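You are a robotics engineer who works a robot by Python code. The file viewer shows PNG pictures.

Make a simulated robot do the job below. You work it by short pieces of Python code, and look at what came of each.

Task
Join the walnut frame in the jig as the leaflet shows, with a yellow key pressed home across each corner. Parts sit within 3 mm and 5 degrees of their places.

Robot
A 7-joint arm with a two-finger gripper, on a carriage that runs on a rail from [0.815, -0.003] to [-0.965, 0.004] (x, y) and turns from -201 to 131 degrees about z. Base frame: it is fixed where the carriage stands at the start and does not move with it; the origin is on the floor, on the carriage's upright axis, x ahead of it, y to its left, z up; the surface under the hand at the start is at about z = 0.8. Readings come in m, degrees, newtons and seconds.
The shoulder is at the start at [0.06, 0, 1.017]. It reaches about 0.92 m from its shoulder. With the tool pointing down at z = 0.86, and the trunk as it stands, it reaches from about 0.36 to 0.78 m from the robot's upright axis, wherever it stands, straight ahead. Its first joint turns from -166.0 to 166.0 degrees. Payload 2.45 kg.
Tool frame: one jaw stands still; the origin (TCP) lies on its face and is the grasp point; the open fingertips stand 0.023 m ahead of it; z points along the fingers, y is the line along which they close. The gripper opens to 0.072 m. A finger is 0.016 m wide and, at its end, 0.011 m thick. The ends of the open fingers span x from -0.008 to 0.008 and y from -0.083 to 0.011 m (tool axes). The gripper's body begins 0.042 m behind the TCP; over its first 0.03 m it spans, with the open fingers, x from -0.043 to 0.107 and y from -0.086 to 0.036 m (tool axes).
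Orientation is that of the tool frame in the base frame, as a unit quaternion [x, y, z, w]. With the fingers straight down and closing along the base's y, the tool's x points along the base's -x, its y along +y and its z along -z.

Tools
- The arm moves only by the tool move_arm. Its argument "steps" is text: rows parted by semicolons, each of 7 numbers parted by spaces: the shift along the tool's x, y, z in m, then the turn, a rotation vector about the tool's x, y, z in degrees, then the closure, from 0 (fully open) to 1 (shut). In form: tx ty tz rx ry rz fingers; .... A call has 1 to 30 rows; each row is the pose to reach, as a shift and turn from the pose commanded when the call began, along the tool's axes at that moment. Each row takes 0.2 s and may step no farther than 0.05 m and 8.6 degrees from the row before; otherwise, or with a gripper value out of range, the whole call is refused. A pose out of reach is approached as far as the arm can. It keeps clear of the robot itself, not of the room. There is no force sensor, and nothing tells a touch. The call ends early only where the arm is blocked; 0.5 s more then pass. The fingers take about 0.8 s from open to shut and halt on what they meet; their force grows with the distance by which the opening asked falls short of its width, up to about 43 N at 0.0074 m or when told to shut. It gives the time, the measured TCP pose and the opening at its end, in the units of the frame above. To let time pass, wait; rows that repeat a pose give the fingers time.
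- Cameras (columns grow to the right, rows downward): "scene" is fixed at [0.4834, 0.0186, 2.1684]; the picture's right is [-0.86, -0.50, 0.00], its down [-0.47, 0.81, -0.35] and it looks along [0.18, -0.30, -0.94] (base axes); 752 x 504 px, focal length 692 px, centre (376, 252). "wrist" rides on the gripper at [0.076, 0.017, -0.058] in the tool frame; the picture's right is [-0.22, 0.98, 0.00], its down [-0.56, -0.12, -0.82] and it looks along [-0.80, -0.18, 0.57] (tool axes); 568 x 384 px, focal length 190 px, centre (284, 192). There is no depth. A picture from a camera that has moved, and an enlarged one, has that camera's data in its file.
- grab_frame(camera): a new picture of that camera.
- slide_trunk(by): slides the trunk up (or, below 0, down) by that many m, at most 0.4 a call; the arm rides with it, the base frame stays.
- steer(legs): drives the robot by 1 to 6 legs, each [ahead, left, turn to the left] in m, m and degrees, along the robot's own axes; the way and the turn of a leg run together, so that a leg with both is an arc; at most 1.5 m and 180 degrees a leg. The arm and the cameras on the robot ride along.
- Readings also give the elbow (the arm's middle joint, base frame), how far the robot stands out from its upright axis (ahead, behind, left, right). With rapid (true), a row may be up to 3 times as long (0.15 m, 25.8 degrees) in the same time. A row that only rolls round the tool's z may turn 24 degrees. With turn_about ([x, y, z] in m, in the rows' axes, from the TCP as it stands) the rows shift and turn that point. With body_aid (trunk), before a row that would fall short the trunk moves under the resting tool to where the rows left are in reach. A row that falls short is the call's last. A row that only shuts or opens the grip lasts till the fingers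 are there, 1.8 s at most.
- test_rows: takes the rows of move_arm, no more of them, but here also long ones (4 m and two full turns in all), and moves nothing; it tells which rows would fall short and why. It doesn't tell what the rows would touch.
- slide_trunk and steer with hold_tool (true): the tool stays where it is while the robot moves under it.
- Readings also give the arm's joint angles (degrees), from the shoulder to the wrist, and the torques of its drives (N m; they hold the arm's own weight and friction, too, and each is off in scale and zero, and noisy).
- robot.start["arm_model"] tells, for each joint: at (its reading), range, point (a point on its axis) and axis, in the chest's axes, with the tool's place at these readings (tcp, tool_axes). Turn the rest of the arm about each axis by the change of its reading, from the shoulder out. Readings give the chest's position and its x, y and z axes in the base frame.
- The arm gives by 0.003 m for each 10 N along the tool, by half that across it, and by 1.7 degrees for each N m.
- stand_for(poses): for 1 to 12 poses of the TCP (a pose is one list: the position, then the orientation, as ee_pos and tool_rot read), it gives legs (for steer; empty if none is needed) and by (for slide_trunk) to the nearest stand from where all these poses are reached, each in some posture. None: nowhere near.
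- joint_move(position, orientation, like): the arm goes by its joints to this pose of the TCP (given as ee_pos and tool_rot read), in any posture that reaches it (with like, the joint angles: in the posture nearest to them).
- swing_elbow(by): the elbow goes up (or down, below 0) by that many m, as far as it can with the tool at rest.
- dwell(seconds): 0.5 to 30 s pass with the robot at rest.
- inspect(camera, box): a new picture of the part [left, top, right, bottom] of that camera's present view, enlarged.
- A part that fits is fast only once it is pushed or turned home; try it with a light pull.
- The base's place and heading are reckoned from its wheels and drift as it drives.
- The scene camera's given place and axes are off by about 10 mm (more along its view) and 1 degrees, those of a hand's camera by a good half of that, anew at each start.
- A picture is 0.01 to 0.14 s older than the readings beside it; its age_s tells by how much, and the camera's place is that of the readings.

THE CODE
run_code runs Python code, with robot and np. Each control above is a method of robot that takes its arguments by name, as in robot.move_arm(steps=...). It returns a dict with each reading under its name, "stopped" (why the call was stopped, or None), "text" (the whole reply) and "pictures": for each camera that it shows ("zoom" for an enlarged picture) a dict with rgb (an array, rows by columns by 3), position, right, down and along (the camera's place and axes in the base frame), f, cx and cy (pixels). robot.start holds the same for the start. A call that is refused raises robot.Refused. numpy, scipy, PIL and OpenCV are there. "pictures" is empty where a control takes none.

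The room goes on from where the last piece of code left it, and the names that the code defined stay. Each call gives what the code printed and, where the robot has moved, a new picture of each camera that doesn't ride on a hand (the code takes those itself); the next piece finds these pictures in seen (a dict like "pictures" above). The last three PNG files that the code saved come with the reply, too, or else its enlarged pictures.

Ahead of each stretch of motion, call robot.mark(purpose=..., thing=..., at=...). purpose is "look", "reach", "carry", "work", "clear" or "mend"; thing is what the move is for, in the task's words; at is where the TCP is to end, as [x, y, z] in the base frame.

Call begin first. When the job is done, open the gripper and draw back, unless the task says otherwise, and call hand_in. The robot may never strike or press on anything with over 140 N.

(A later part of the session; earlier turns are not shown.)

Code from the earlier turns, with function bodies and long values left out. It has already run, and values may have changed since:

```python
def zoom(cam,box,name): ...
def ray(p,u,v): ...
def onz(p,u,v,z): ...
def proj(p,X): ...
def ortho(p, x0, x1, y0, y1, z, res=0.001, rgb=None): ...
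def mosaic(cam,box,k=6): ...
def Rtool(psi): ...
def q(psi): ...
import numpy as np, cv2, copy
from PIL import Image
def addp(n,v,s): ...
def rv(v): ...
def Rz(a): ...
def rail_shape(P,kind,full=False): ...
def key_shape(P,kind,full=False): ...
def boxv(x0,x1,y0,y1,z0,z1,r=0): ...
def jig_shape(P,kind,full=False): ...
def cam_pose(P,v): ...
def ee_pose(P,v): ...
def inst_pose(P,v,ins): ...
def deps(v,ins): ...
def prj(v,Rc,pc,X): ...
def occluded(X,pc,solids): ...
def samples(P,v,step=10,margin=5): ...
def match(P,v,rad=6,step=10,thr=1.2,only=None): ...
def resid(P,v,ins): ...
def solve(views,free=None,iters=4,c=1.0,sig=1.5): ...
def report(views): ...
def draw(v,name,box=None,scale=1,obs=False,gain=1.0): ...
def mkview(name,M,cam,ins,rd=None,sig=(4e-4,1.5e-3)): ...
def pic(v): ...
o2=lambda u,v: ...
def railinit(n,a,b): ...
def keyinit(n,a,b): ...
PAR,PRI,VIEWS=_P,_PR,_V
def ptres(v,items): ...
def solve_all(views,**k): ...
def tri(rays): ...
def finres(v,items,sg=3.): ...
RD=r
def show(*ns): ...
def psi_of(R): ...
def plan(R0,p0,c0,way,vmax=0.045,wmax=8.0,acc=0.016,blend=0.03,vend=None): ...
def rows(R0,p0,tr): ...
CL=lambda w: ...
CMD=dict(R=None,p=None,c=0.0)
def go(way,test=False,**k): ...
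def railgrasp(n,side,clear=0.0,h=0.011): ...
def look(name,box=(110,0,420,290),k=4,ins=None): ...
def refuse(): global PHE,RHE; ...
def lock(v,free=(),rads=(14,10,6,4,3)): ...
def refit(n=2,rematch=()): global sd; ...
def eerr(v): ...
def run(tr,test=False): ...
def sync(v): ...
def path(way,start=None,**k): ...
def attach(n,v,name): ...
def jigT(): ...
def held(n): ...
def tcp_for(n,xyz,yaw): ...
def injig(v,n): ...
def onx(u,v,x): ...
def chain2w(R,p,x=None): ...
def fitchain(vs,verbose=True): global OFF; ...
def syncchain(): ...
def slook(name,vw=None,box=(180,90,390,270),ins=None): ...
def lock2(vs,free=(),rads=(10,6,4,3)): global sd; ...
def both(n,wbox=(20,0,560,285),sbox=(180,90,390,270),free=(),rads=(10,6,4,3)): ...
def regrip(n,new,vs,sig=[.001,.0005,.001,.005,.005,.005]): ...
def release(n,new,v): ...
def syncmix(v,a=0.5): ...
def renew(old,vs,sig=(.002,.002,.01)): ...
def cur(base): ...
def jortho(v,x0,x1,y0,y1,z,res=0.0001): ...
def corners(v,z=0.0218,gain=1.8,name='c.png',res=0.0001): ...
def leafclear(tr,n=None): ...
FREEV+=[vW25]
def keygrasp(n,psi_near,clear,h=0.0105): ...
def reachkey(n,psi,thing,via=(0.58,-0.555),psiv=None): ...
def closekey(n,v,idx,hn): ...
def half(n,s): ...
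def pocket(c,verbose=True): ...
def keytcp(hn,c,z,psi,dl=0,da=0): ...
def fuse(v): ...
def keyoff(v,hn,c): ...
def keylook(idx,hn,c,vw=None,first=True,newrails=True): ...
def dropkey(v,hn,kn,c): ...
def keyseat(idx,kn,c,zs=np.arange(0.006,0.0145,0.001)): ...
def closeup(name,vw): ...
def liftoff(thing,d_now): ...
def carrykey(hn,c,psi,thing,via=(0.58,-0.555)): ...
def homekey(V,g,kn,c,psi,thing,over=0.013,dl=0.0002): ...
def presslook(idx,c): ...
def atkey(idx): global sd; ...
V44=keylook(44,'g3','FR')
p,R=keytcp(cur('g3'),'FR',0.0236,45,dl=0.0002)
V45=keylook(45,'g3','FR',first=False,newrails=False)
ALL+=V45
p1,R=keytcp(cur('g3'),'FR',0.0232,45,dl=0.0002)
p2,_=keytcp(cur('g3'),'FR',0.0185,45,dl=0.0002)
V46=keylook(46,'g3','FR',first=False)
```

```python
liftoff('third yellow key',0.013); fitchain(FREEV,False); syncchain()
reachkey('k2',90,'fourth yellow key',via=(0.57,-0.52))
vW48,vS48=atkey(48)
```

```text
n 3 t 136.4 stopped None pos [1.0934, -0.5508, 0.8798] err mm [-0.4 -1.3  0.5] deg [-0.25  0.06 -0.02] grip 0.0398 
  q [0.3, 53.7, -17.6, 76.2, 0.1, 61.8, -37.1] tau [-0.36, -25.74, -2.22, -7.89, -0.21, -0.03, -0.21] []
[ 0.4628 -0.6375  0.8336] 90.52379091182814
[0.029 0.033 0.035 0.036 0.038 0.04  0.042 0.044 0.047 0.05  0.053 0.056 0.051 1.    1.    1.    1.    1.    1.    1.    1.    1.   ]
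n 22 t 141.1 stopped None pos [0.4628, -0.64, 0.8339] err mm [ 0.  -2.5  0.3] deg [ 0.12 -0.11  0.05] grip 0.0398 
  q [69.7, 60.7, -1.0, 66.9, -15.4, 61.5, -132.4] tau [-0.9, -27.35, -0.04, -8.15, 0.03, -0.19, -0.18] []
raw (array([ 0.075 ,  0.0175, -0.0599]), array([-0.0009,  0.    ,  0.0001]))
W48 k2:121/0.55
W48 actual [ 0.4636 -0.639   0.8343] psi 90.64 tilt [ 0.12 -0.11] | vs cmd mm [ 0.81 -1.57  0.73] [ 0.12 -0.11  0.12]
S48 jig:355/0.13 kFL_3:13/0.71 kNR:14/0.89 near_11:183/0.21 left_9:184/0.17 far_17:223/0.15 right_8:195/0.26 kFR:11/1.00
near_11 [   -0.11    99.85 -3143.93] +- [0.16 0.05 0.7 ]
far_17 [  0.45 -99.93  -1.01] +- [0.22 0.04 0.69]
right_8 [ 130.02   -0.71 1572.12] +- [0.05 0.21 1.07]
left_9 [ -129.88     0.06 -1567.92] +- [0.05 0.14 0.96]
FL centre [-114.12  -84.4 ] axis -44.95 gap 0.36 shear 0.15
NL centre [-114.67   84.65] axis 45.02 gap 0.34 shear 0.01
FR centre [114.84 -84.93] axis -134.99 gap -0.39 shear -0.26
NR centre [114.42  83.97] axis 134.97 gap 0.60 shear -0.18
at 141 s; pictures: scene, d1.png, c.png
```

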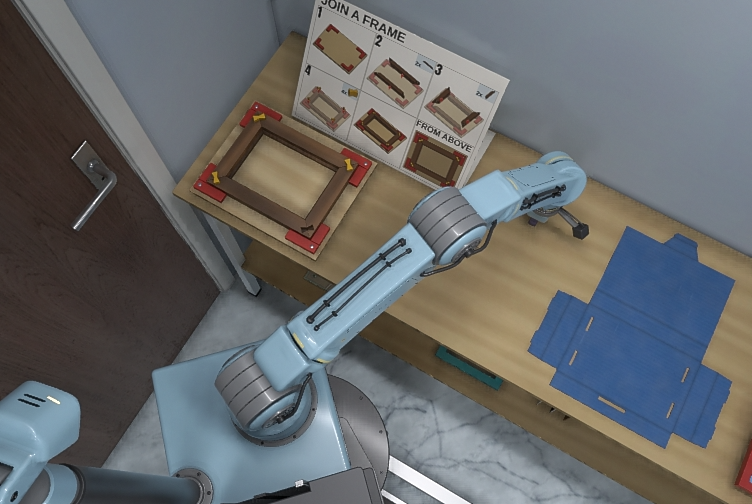

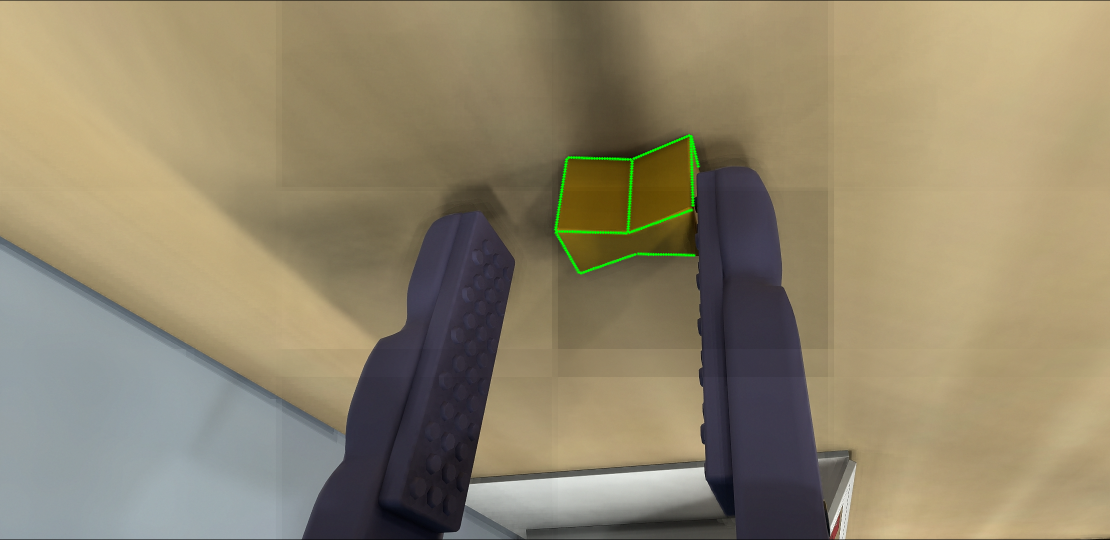

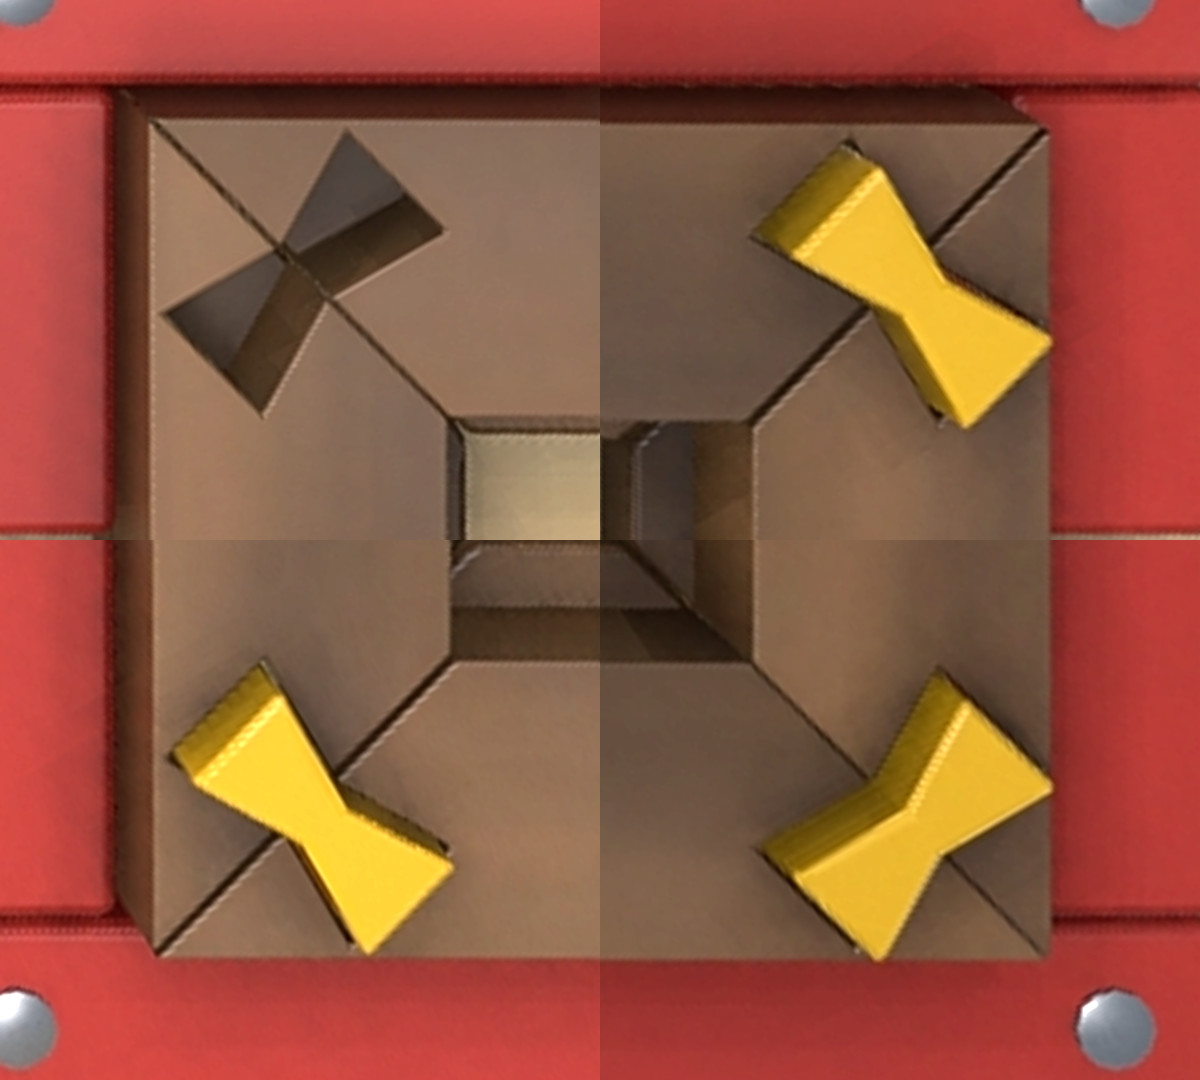

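```python
vW49=closekey('k2',vW48,49,'g2'); assert abs(RD['grip_width']-0.0235)<0.001
PAR['g2'][3:]=[-0.009,0,0.002]; PRI['g2']=(PAR['g2'].copy(),PRI['g2'][1])
carrykey('g2','NL',45,'fourth yellow key',via=(0.57,-0.52))
V50=keylook(50,'g2','NL')
draw(V50[0],'d2.png',box=[0,0,2160,1140],gain=1.6,scale=.6)
```

```text
key in tool [  0.88 -12.57  34.2 ]
n 2 t 141.9 stopped None pos [0.4629, -0.64, 0.8335] err mm [ 0.1 -1.5 -0.1] deg [-0.23  0.23  0.16] grip 0.0236 
  q [69.5, 60.5, -1.1, 67.3, -15.3, 60.7, -131.9] tau [-1.01, -27.42, -0.18, -8.29, -0.03, -0.06, -0.28] []
raw (array([ 0.0741,  0.0186, -0.0594]), array([-0.0025,  0.0019,  0.0004]))
W49 g2:95/0.30
W49 actual [ 0.4632 -0.6392  0.834 ] psi 90.68 tilt [-0.16  0.28] | vs cmd mm [ 0.36 -0.74  0.39] [-0.16  0.28  0.15]
[  0.9629 -11.8334  32.8911  -8.2221  -4.7377   7.6263]
[ 0.8733 -0.371   0.8719] 44.93578475497707
[1.    1.    1.    1.    1.    1.    0.165 0.067 0.085 0.101 0.118 0.135 0.151 0.166 0.179 0.19  0.199 0.206 0.207 0.204 0.203]
21 every row is in reach
n 21 t 146.5 stopped None pos [0.8729, -0.3718, 0.8706] err mm [-0.4 -0.8 -1.3] deg [-0.14  0.22  0.14] grip 0.0236 
  q [11.4, 29.5, -13.0, 135.2, 15.4, 19.3, -46.5] tau [-1.2, -17.07, -1.19, -4.64, -0.22, 0.02, -0.19] []
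raw (array([ 0.0737,  0.0167, -0.0583]), array([-0.0017,  0.0013,  0.0011]))
W50 jig:297/0.37 kFL_3:10/0.50 kNR:11/1.12 kFR:3/0.86 near_12:141/0.19 far_17:80/0.35 right_8:135/0.22 left_10:120/0.22 g2_1:61/0.23
S50 jig:234/0.13 kFL_3:13/0.74 kFR:11/1.08 near_12:28/0.34 far_17:200/0.14 right_8:23/0.19 left_10:103/0.18 g2_1:11/0.70
C50 jig:78/0.37 near_12:83/0.26 left_10:129/0.25 g2_1:100/0.39
near_12 [   -0.17    99.88 -3143.88] +- [0.04 0.05 0.46]
left_10 [ -129.87     0.38 -1568.59] +- [0.03 0.04 0.43]
g2_1 [  1.01 -11.79  32.87  -8.51  -1.77   3.74] +- [0.11 0.05 0.12 3.67 2.87 3.65]
W50 actual [ 0.8734 -0.3718  0.871 ] psi 45.01 tilt [-0.52  0.51] | vs cmd mm [ 0.03 -0.78 -0.95] [-0.15  0.15  0.08]
NL centre [-114.67   84.82] axis 45.00 gap 0.04 shear -0.10
g2_1 offset along tool x -0.66, y -0.73 mm; bottom z 26.12; yaw -0.00; tilt [-0.11  0.24]
at 147 s; pictures: scene, d1.png, d2.png
```

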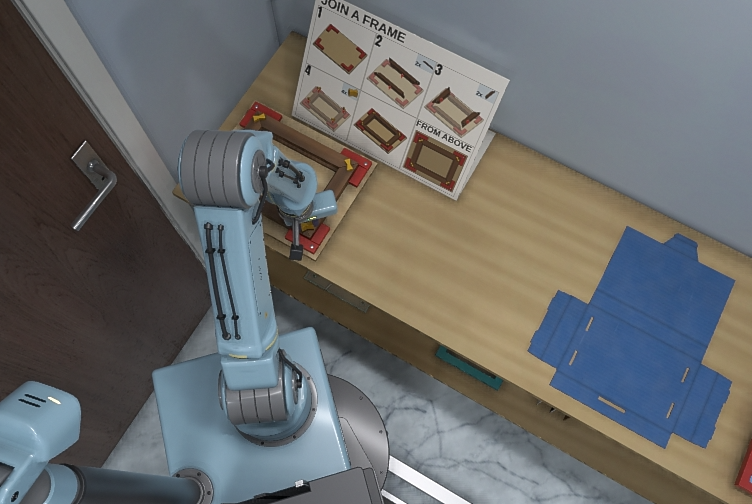

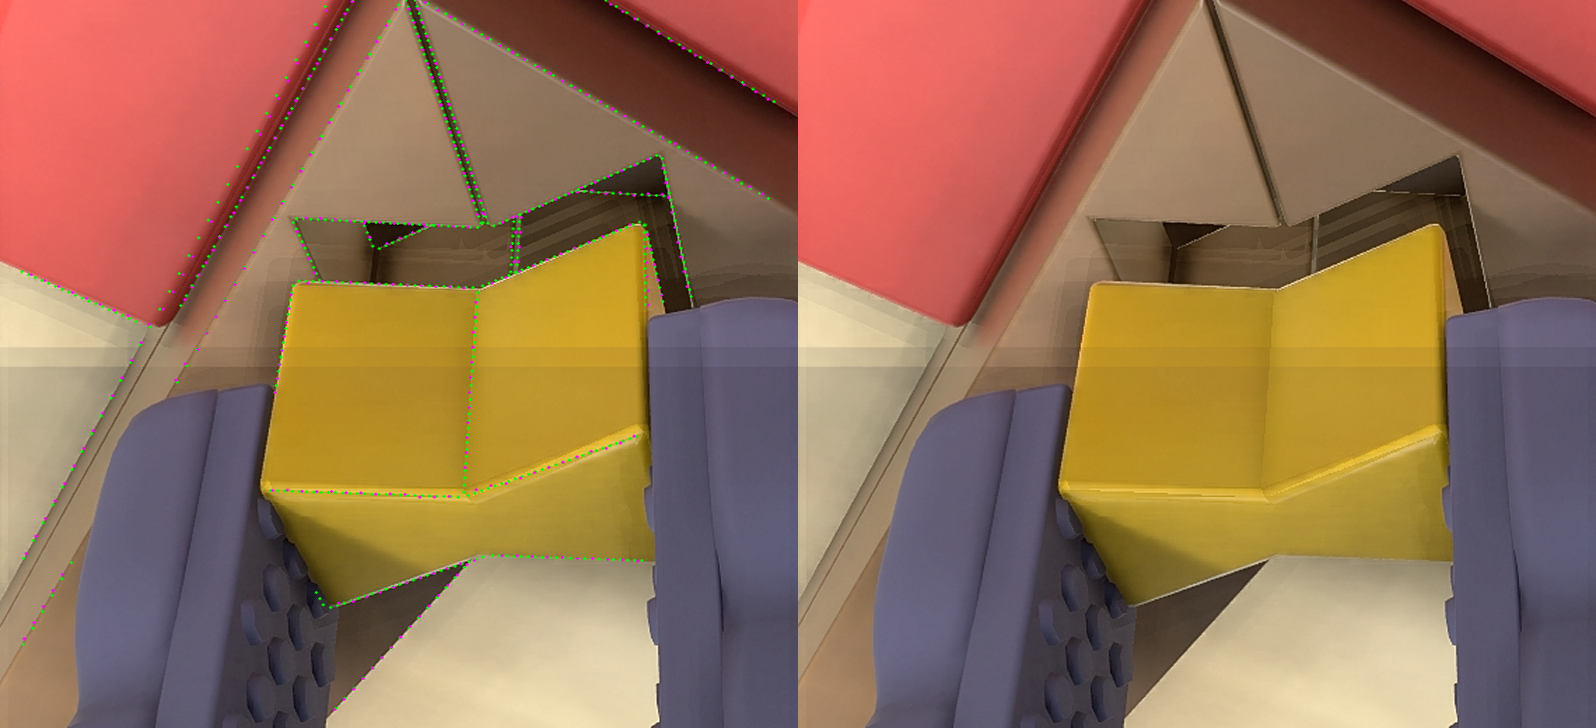

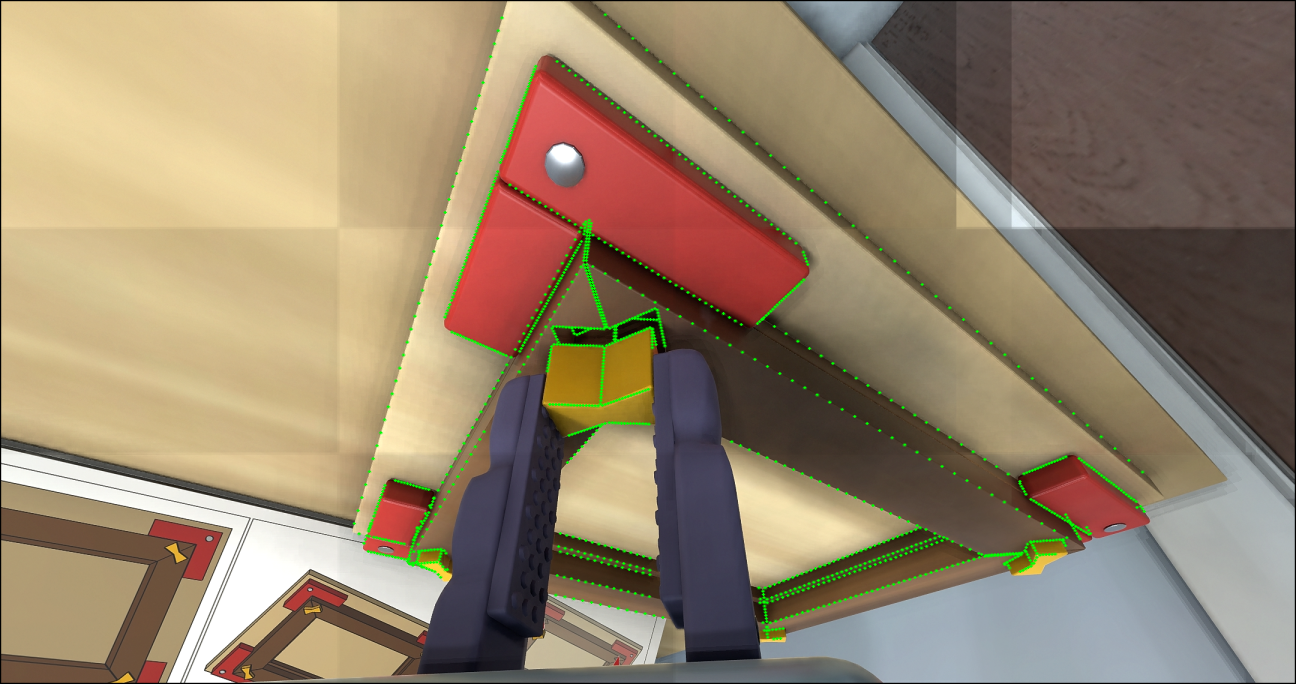

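```python
FREEV.append(V50[0]); fitchain(FREEV,False); syncmix(V50[0],0.5)
p,R=keytcp(cur('g2'),'NL',0.0236,45,dl=0.0002)
run(path([(p,R,1.)],vmax=0.0015,acc=0.0012,vend=0.0006))
V51=keylook(51,'g2','NL',first=False,newrails=False)
```

```text
n 4 t 147.4 stopped None pos [0.8715, -0.3715, 0.8681] err mm [-1.7 -0.7 -0.4] deg [-0.23  0.16  0.06] grip 0.0236 
  q [11.7, 29.7, -12.8, 135.4, 15.7, 18.9, -46.5] tau [-0.63, -16.43, -1.1, -4.58, -0.14, -0.09, -0.17] []
raw (array([ 0.0742,  0.0176, -0.0594]), array([-0.0025,  0.0001,  0.0009]))
W51 jig:299/0.36 kFL_3:11/0.66 kNR:10/1.16 kFR:3/0.87 far_17:78/0.33 right_8:134/0.21 near_12:140/0.22 left_10:119/0.24 g2_2:61/0.29
S51 jig:231/0.13 kFL_3:13/0.71 kFR:11/1.07 far_17:199/0.15 right_8:23/0.17 near_12:28/0.26 left_10:106/0.19 g2_2:11/0.56
C51 jig:84/0.30 near_12:81/0.22 left_10:117/0.20 g2_2:102/0.42
g2_2 [  1.05 -11.78  32.82  -7.79  -2.66   5.08] +- [0.1  0.05 0.12 3.64 2.87 3.62]
W51 actual [ 0.8729 -0.371   0.8693] psi 45.03 tilt [-0.49  0.52] | vs cmd mm [-0.29 -0.18  0.83] [-0.22  0.1   0.01]
NL centre [-114.67   84.82] axis 45.00 gap 0.04 shear -0.10
g2_2 offset along tool x 0.26, y -0.45 mm; bottom z 24.53; yaw -0.07; tilt [-0.14  0.27]
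at 147 s; pictures: scene, d1.png
```

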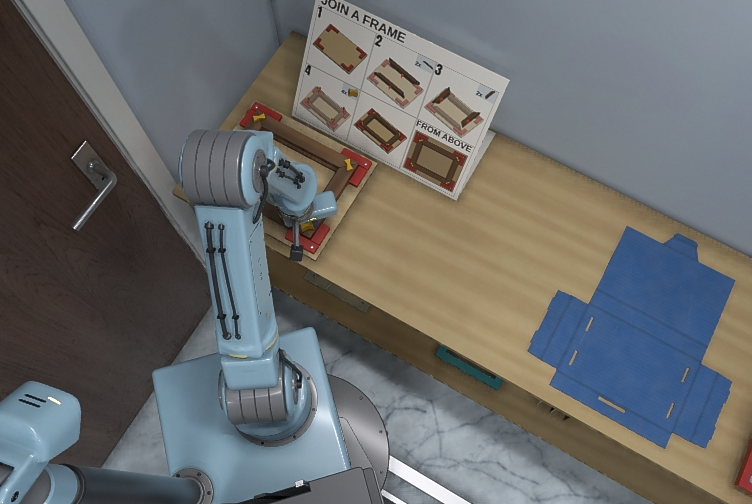

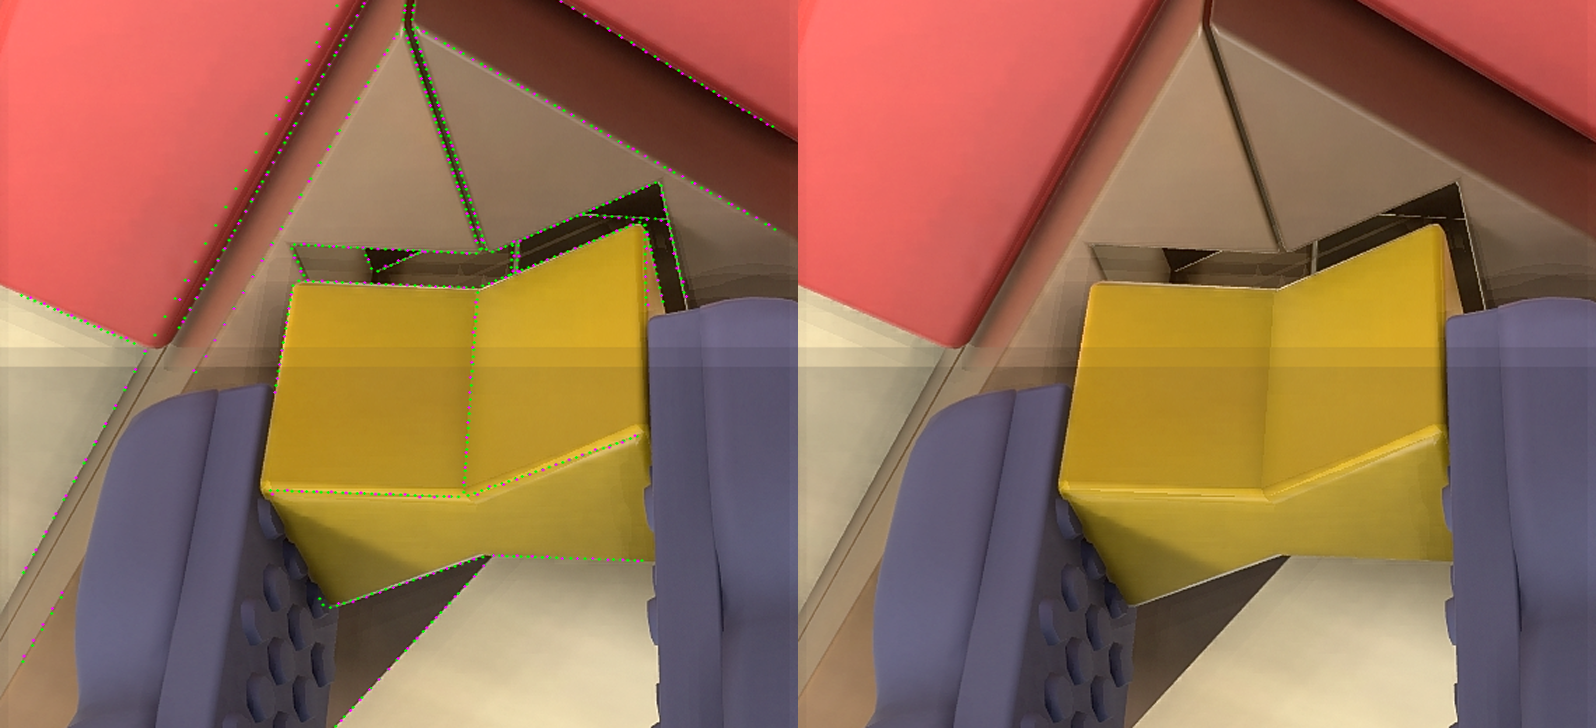

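```python
syncmix(V51[0],0.85)
p1,R=keytcp(cur('g2'),'NL',0.0234,45,dl=0.0001); p2,_=keytcp(cur('g2'),'NL',0.0185,45,dl=0.0001)
run([(p1,R,1.)]+path([(p2,R,1.)],start=(p1,R,1.),vmax=0.0015,acc=0.0012))
V52=keylook(52,'g2','NL',first=False)
```

```text
n 6 t 148.8 stopped None pos [0.8744, -0.3717, 0.8623] err mm [ 1.1 -0.8 -1. ] deg [-0.11 -0.29 -0.02] grip 0.0236 
  q [12.9, 30.6, -11.2, 135.4, 16.8, 17.8, -47.0] tau [-0.02, -16.61, -0.65, -3.56, 0.0, -0.01, -0.21] []
raw (array([ 0.0758,  0.0177, -0.0599]), array([-0.0017,  0.0023,  0.0004]))
W52 jig:304/0.38 kFL_3:11/0.59 kNR:10/1.11 kFR:2/0.79 far_17:82/0.32 right_8:133/0.22 near_13:129/0.31 left_11:115/0.35 g2_3:41/0.34
S52 jig:229/0.13 kFL_3:13/0.87 kFR:11/1.09 far_17:192/0.14 right_8:22/0.22 near_13:26/0.38 left_11:109/0.23 g2_3:8/0.18
C52 jig:78/0.24 near_13:75/0.57 left_11:111/0.35 g2_3:72/0.43
near_13 [    0.33    99.95 -3144.12] +- [0.04 0.06 0.5 ]
left_11 [ -129.49     0.42 -1573.22] +- [0.03 0.04 0.44]
g2_3 [  1.02 -11.8   32.79  -8.59  -3.83   5.62] +- [0.16 0.08 0.14 4.06 4.16 4.05]
W52 actual [ 0.8744 -0.3706  0.8627] psi 45.04 tilt [-0.23  0.11] | vs cmd mm [ 1.05  0.34 -0.64] [-0.02 -0.32 -0.05]
NL centre [-114.03   84.85] axis 44.86 gap -0.07 shear 0.18
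g2_3 offset along tool x -0.13, y 0.61 mm; bottom z 17.84; yaw 0.06; tilt [-0.3  -0.26]
at 149 s; pictures: scene, d1.png
```

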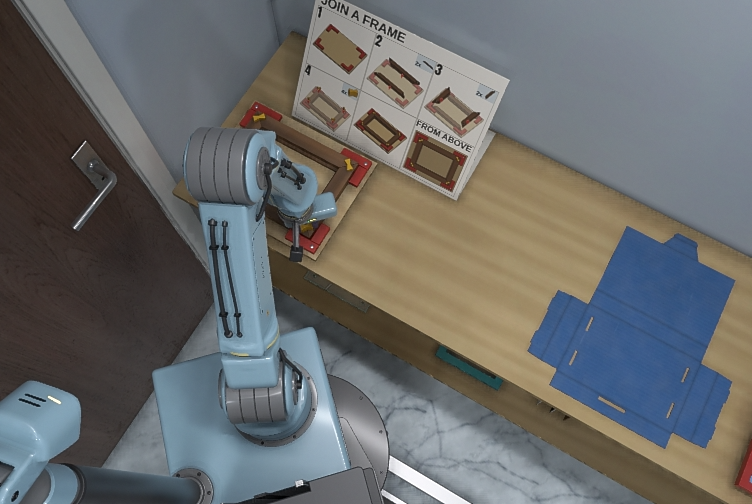

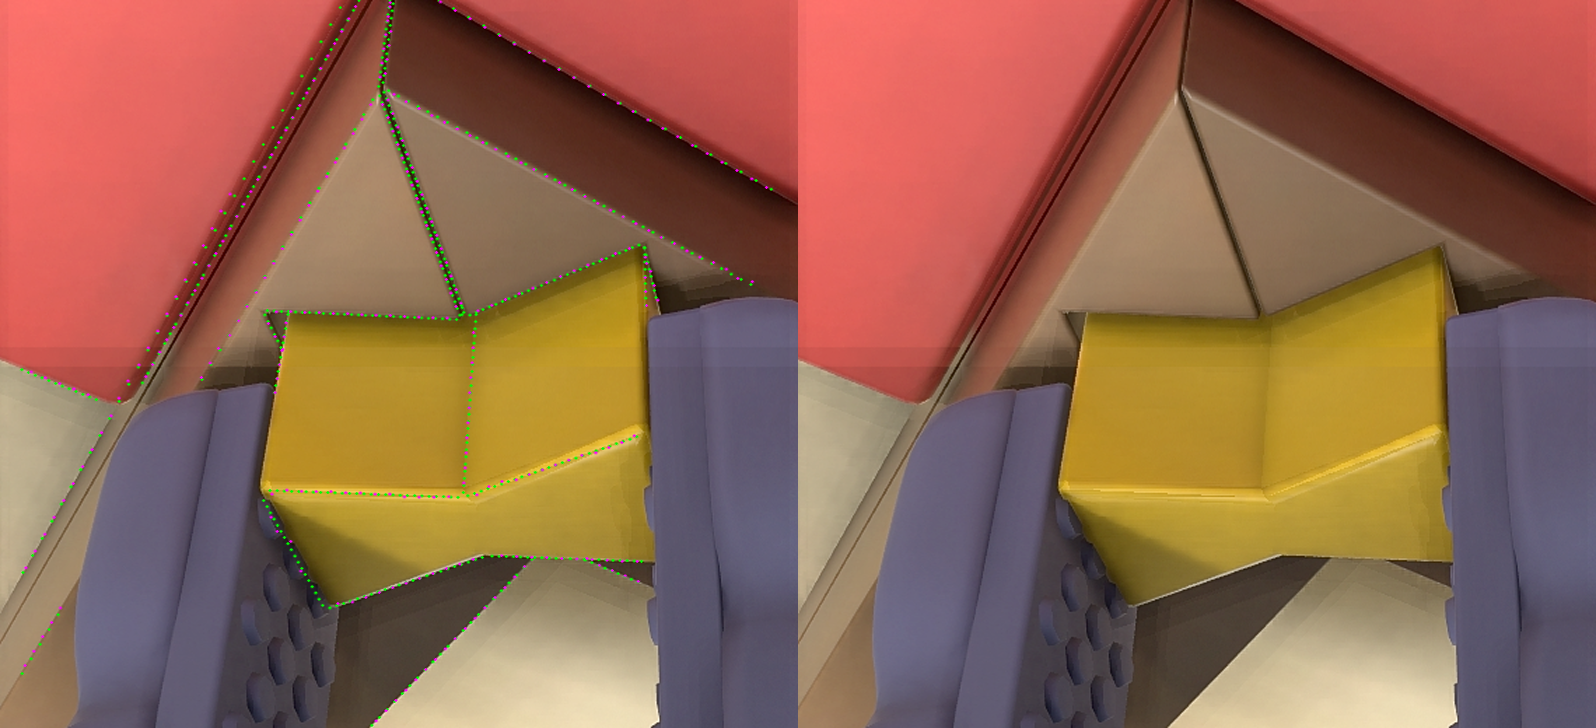

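```python
homekey(V52,'g2','kNL','NL',45,'fourth yellow key',dl=0.0003)
V53=presslook(53,'NL')
```

```text
n 19 t 152.8 stopped None pos [0.8645, -0.3791, 0.8632] err mm [-1.  -0.  12.9] deg [ 0.02 -0.31  0.09] grip 0.0002 
  q [13.1, 31.2, -13.2, 134.4, 19.1, 18.8, -51.5] tau [-0.38, -4.62, 0.01, -0.09, -0.12, -0.32, -0.15] []
raw (array([ 0.0742,  0.0182, -0.0579]), array([ 0.0019, -0.0009,  0.0005]))
W53 jig:308/0.24 kFL_3:18/0.84 kNR:11/0.97 kFR:1/0.43 far_17:77/0.38 right_8:143/0.22 near_13:133/0.43 left_11:101/1.23
S53 jig:228/0.15 kFL_3:13/0.53 kFR:11/1.09 far_17:176/0.15 right_8:20/0.19 near_13:31/0.34 left_11:96/0.83
W53 actual [ 0.8653 -0.379   0.8633] psi 45.01 tilt [-0.29  0.24] | vs cmd mm [-0.24  0.11 13.02] [-0.09 -0.26  0.02]
fingertips in jig [-113.57   84.45   28.22]
NL centre [-114.03   84.85] axis 44.86 gap -0.07 shear 0.18
at 153 s; pictures: scene, d1.png
```

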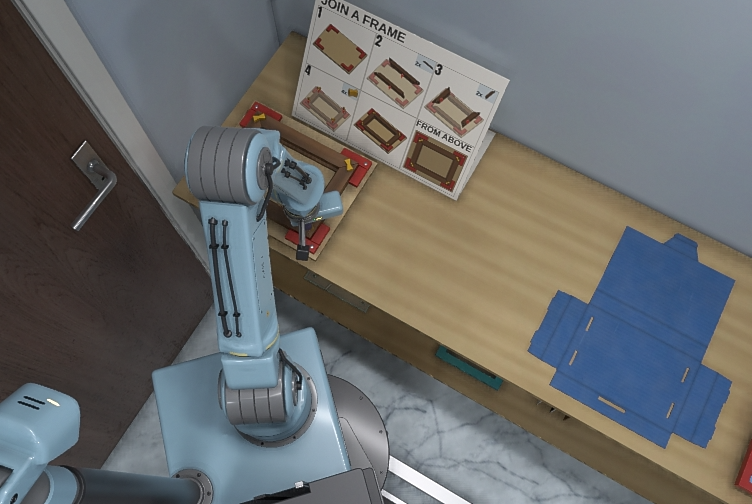

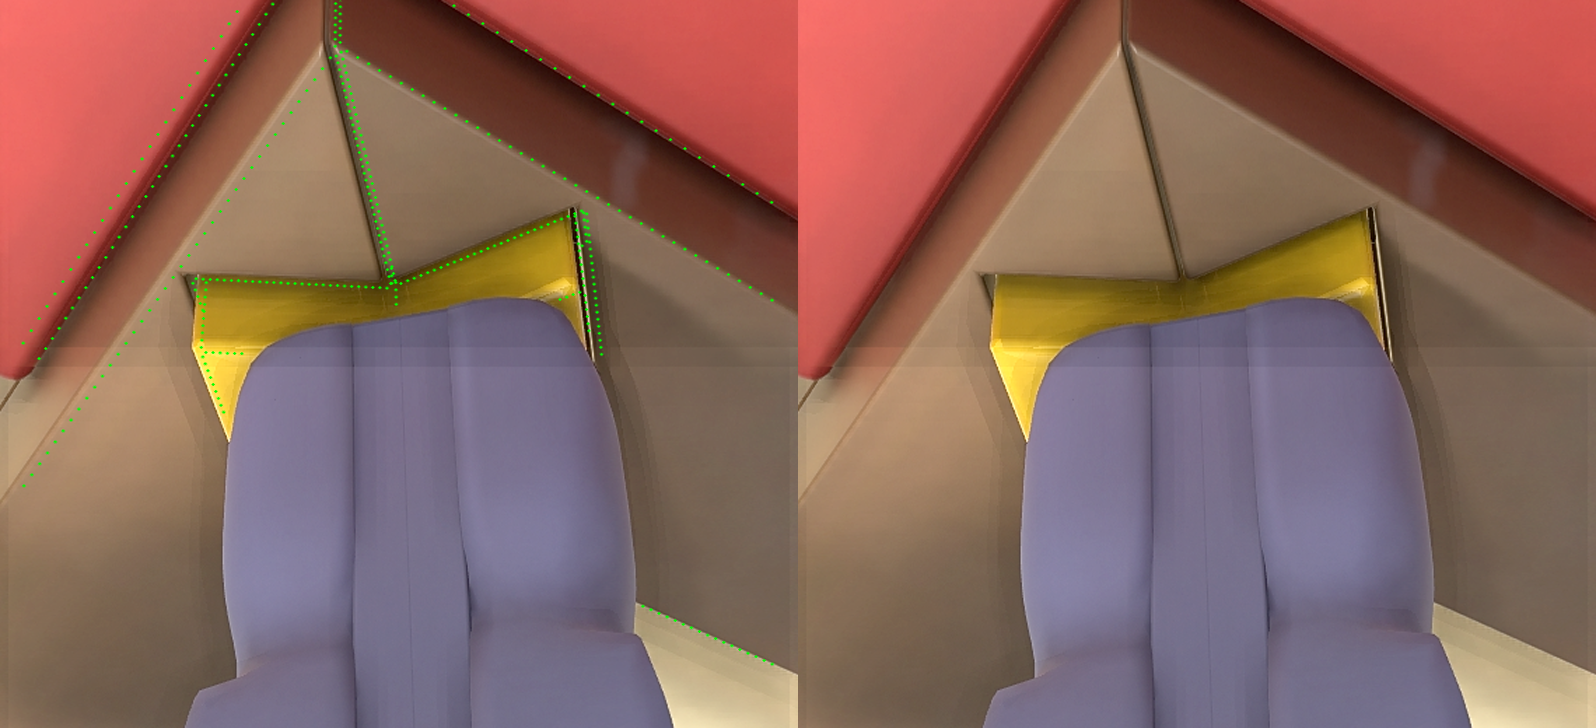

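```python
ns=[renew(cur(k),V53,sig=(.001,.001,.005)) for k in('near','left')]; lock2(V53,ns,(8,6,4,3)); show(*ns); cen,a,_=pocket('NL'); PAR['kNL'][:2]=cen
Rj,pj=jigT(); R=CMD['R'].copy(); p0=CMD['p'].copy(); y=R[:,1]; z=np.array([0,0,1.]); o=CL(0.035)
kc=pj+Rj@np.array([*cen,0]); g=np.array([*(kc+y*0.0145)[:2],pj[2]+0.0237+0.023]); up=p0+z*0.019
robot.mark(purpose='work',thing='fourth yellow key, to try it with a light pull',at=[float(x) for x in g+z*.002])
run([(p0+z*.006,R,1.),(p0+z*.014,R,1.),(up,R,o),(np.array([*(0.3*p0+0.7*g)[:2],up[2]+.001]),R,o),(np.array([*(g+y*.001)[:2],up[2]]),R,o),(g+y*.0005+z*.005,R,o),(g+z*.0015,R,o),(g,R,o)])
V54=keyseat(54,'kNL','NL',zs=np.array([0.0084]))
```

```text
near_14 [   -0.35   100.12 -3143.36] +- [0.05 0.05 0.48]
left_12 [ -129.85     0.93 -1572.06] +- [0.04 0.05 0.5 ]
NL centre [-114.6    85.16] axis 44.91 gap -0.52 shear 0.01
n 8 t 154.9 stopped None pos [0.8732, -0.3676, 0.8586] err mm [-1.2  0.5 -0.2] deg [0.29 0.33 0.09] grip 0.0349 
  q [10.9, 31.3, -13.3, 135.6, 19.5, 17.7, -49.3] tau [0.11, -16.26, -0.84, -3.86, 0.04, -0.16, -0.19] []
raw (array([ 0.0746,  0.0172, -0.0589]), array([-0.0008, -0.0023, -0.0001]))
W54 jig:286/0.45 kNR:11/0.81 far_17:114/0.24 right_8:130/0.15 kNL_1:44/0.27 near_15:131/0.17 left_13:81/0.34
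S54 jig:227/0.13 kFL_3:13/0.52 kFR:11/1.08 far_17:202/0.13 right_8:21/0.16 kNL_1:9/1.58 near_15:27/0.39 left_13:101/0.20
C54 jig:73/0.28 kNL_1:75/0.43 near_15:77/0.29 left_13:105/0.42
near_15 [   -0.25   100.   -3142.01] +- [0.04 0.06 0.5 ]
left_13 [ -129.97     0.86 -1569.34] +- [0.04 0.05 0.5 ]
kNL_1 [-114.31   85.11    9.12  -42.17   -4.74  788.06] +- [0.13 0.43 0.28 7.39 9.99 8.5 ]
W54 actual [ 0.8738 -0.3679  0.8597] psi 45.09 tilt [0.   0.79] | vs cmd mm [-0.57  0.17  0.9 ] [0.2  0.29 0.1 ]
NL centre [-114.71   85.01] axis 45.03 gap -0.36 shear -0.49
kNL_1 offset along tool x -0.21, y 0.35 mm; bottom z 9.12; yaw 0.13; tilt [-2.42 -0.27]
fingertips z in jig 24.60 key in tool [ -1.11 -13.67  38.61]
at 155 s; pictures: scene, d1.png
```

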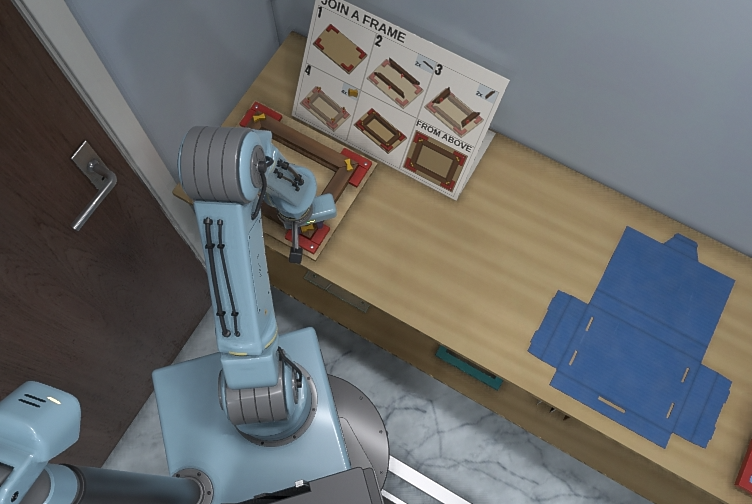

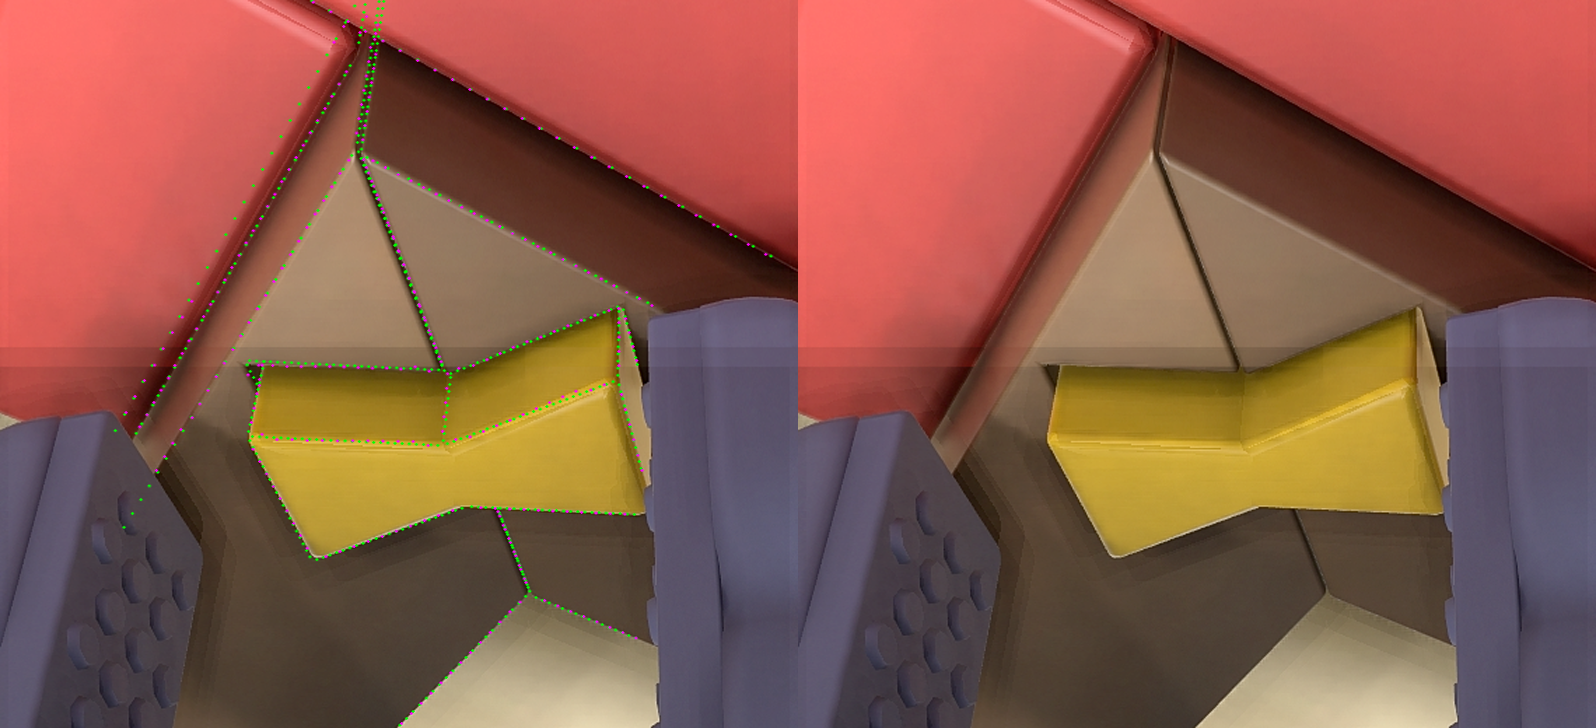

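```python
g=CMD['p']-y*0.0013-z*0.0006
run([(g,R,o),(g,R,1.),(g+z*.001,R,1.),(g+z*.0025,R,1.),(g+z*.0025,R,1.)])
def raised(idx):
    vw=look('W%d'%idx,box=(20,0,560,285)); vc=closeup('C%d'%idx,vw); V=[vw,vc]; fr=[]
    for k in('near','left'):
        n=cur(k); a=PAR[n]; nn='%s6%d'%(k,idx); addp(nn,[a[0],a[1],PAR['bz'][0],0,0,a[2]],[.0005,.0005,.003,.03,.03,.004]); fr.append(nn)
        for v in V: v['ins']=[(i[0],nn,'board6') if i[1]==n else i for i in v['ins']]
    k=renew(cur('kNL'),V,sig=[.001,.001,.004,.03,.03,.03])
    for v in V: v['skip']=fr+[k]
    lock2([vw],[],(24,16,10,6,4))
    for v in V: v['skip']=[]
    lock2(V,fr+[k],(24,16,10,6,4,3)); report(V); show(*fr,k); eerr(vw)
    Rj,pj=jigT(); Re,pe=ee_pose(PAR,vw); print('fingertips in jig',(Rj.T@(pe+Re@[0,0,.023]-pj)*1e3).round(2))
    a=draw(vc,None,box=[0,120,570,640],scale=1.4); b=cv2.resize(vc['rgb'][120:640,0:570],None,fx=1.4,fy=1.4,interpolation=cv2.INTER_CUBIC)
    Image.fromarray(np.hstack([a,b])).save('d1.png'); return V
V55=raised(55)
```

```text
n 5 t 156.3 stopped None pos [0.8718, -0.3691, 0.8597] err mm [-1.7 -0.1 -1. ] deg [0.14 0.26 0.09] grip 0.0235 
  q [11.0, 31.3, -13.3, 135.6, 19.4, 17.6, -49.4] tau [-0.33, -16.55, -1.18, -2.77, -0.06, 0.42, -0.26] []
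raw (array([ 0.0742,  0.0185, -0.0582]), array([ 0.0014,  0.0006, -0.0011]))
W55 jig:296/0.41 kFL_3:9/0.63 kNR:11/1.22 far_17:84/0.27 right_8:127/0.26 near655:129/0.20 left655:105/0.32 kNL_2:36/0.32
C55 jig:80/0.36 near655:63/0.31 left655:112/0.29 kNL_2:60/0.48
near655 [   -0.07    99.8      0.34     9.8      0.61 -3141.29] +- [0.12 0.16 0.19 3.52 1.41 1.27]
left655 [ -129.65     0.25    -0.14     0.89    -0.68 -1572.22] +- [0.07 0.15 0.13 2.04 1.74 0.73]
kNL_2 [-113.19   84.85    9.48  -60.55   -7.39  802.85] +- [ 0.24  0.63  0.47  8.27 13.26 11.15]
W55 actual [ 0.873  -0.3692  0.8593] psi 45.14 tilt [-0.2   0.79] | vs cmd mm [-0.54 -0.19 -1.41] [-0.    0.28  0.15]
fingertips in jig [-106.15   94.25   24.2 ]
at 156 s; pictures: scene, d1.png
```

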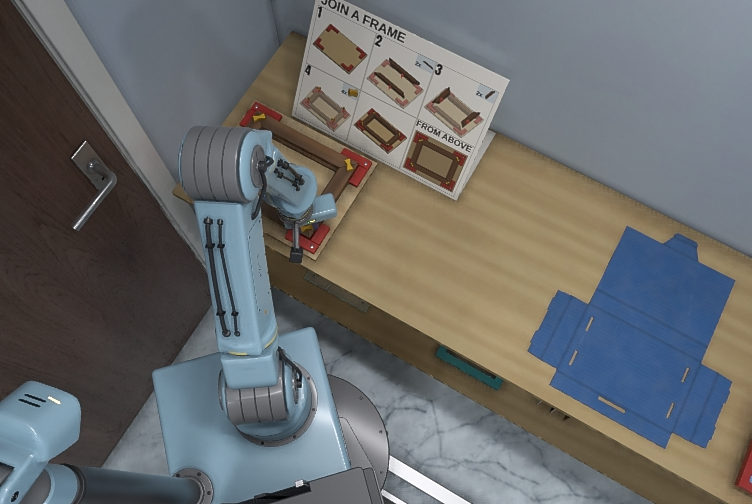

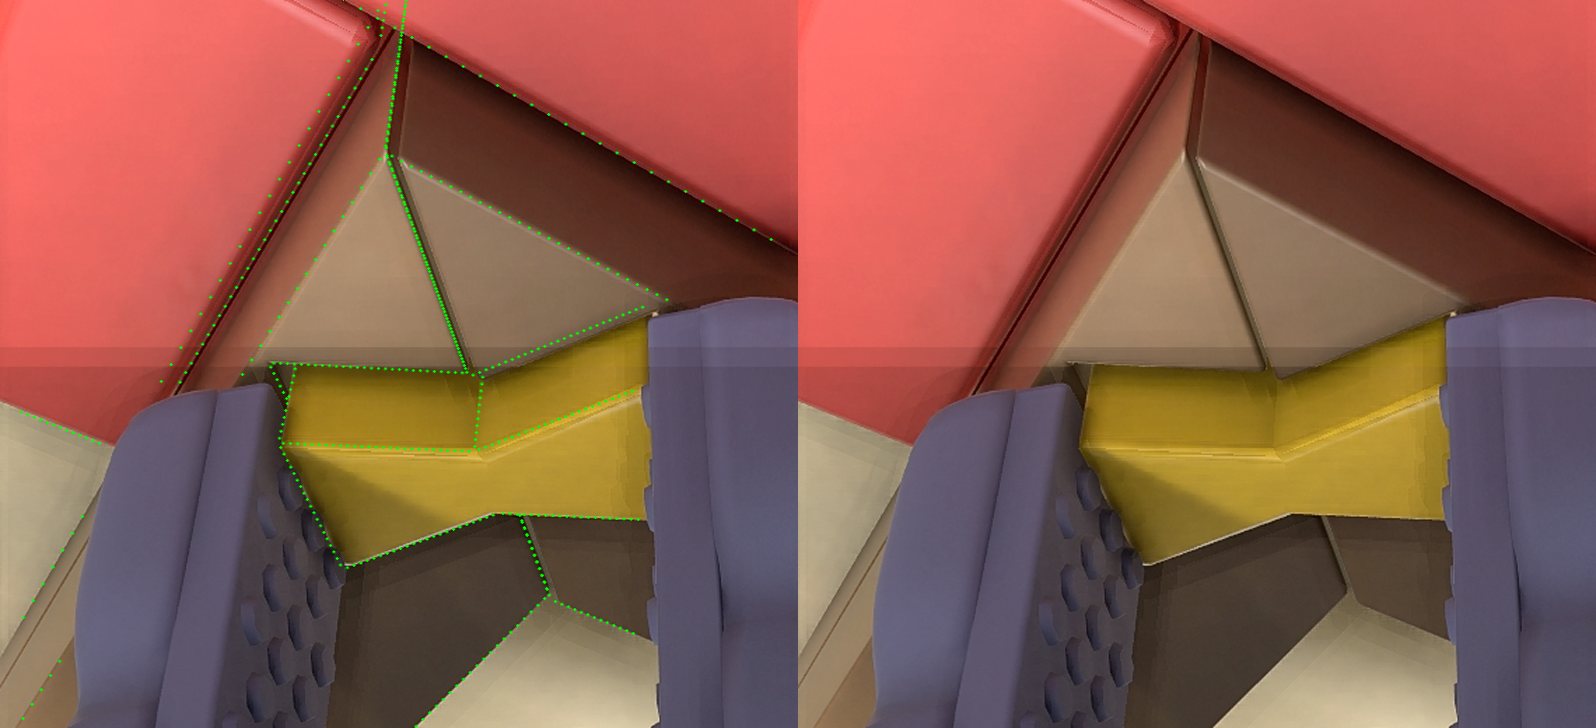

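```python
run([(g+z*.004,R,1.),(g+z*.005,R,1.),(g+z*.005,R,1.)])
V56=raised(56)
```

```text
n 3 t 157.0 stopped None pos [0.8713, -0.3704, 0.8623] err mm [-2.2 -1.4 -0.9] deg [-0.05  0.71  0.35] grip 0.0235 
  q [10.3, 31.0, -14.1, 135.6, 18.8, 18.1, -49.1] tau [-0.9, -16.88, -0.54, -2.5, -0.04, 0.6, -0.06] []
raw (array([ 0.0748,  0.0181, -0.0575]), array([-0.0037, -0.001 ,  0.0037]))
W56 jig:294/0.41 kFL_3:9/0.82 kNR:12/0.78 far_17:83/0.26 right_8:127/0.20 near656:129/0.20 left656:97/0.33 kNL_3:37/0.33
C56 jig:86/0.16 near656:68/0.24 left656:96/0.32 kNL_3:62/0.39
near656 [   -0.29    99.93     1.57    13.54   -11.32 -3140.52] +- [0.11 0.16 0.19 3.52 1.23 1.13]
left656 [ -129.66     0.      -0.27    13.78    -1.89 -1572.85] +- [0.07 0.17 0.15 2.06 1.91 0.77]
kNL_3 [-113.89   84.59   11.89  -61.36   -1.39  801.66] +- [ 0.23  0.64  0.47  8.35 13.02 11.  ]
W56 actual [ 0.8723 -0.369   0.862 ] psi 45.14 tilt [-0.22  1.09] | vs cmd mm [-1.21  0.04 -1.2 ] [-0.02  0.59  0.15]
fingertips in jig [-106.94   94.47   26.92]
at 157 s; pictures: scene, d1.png
```

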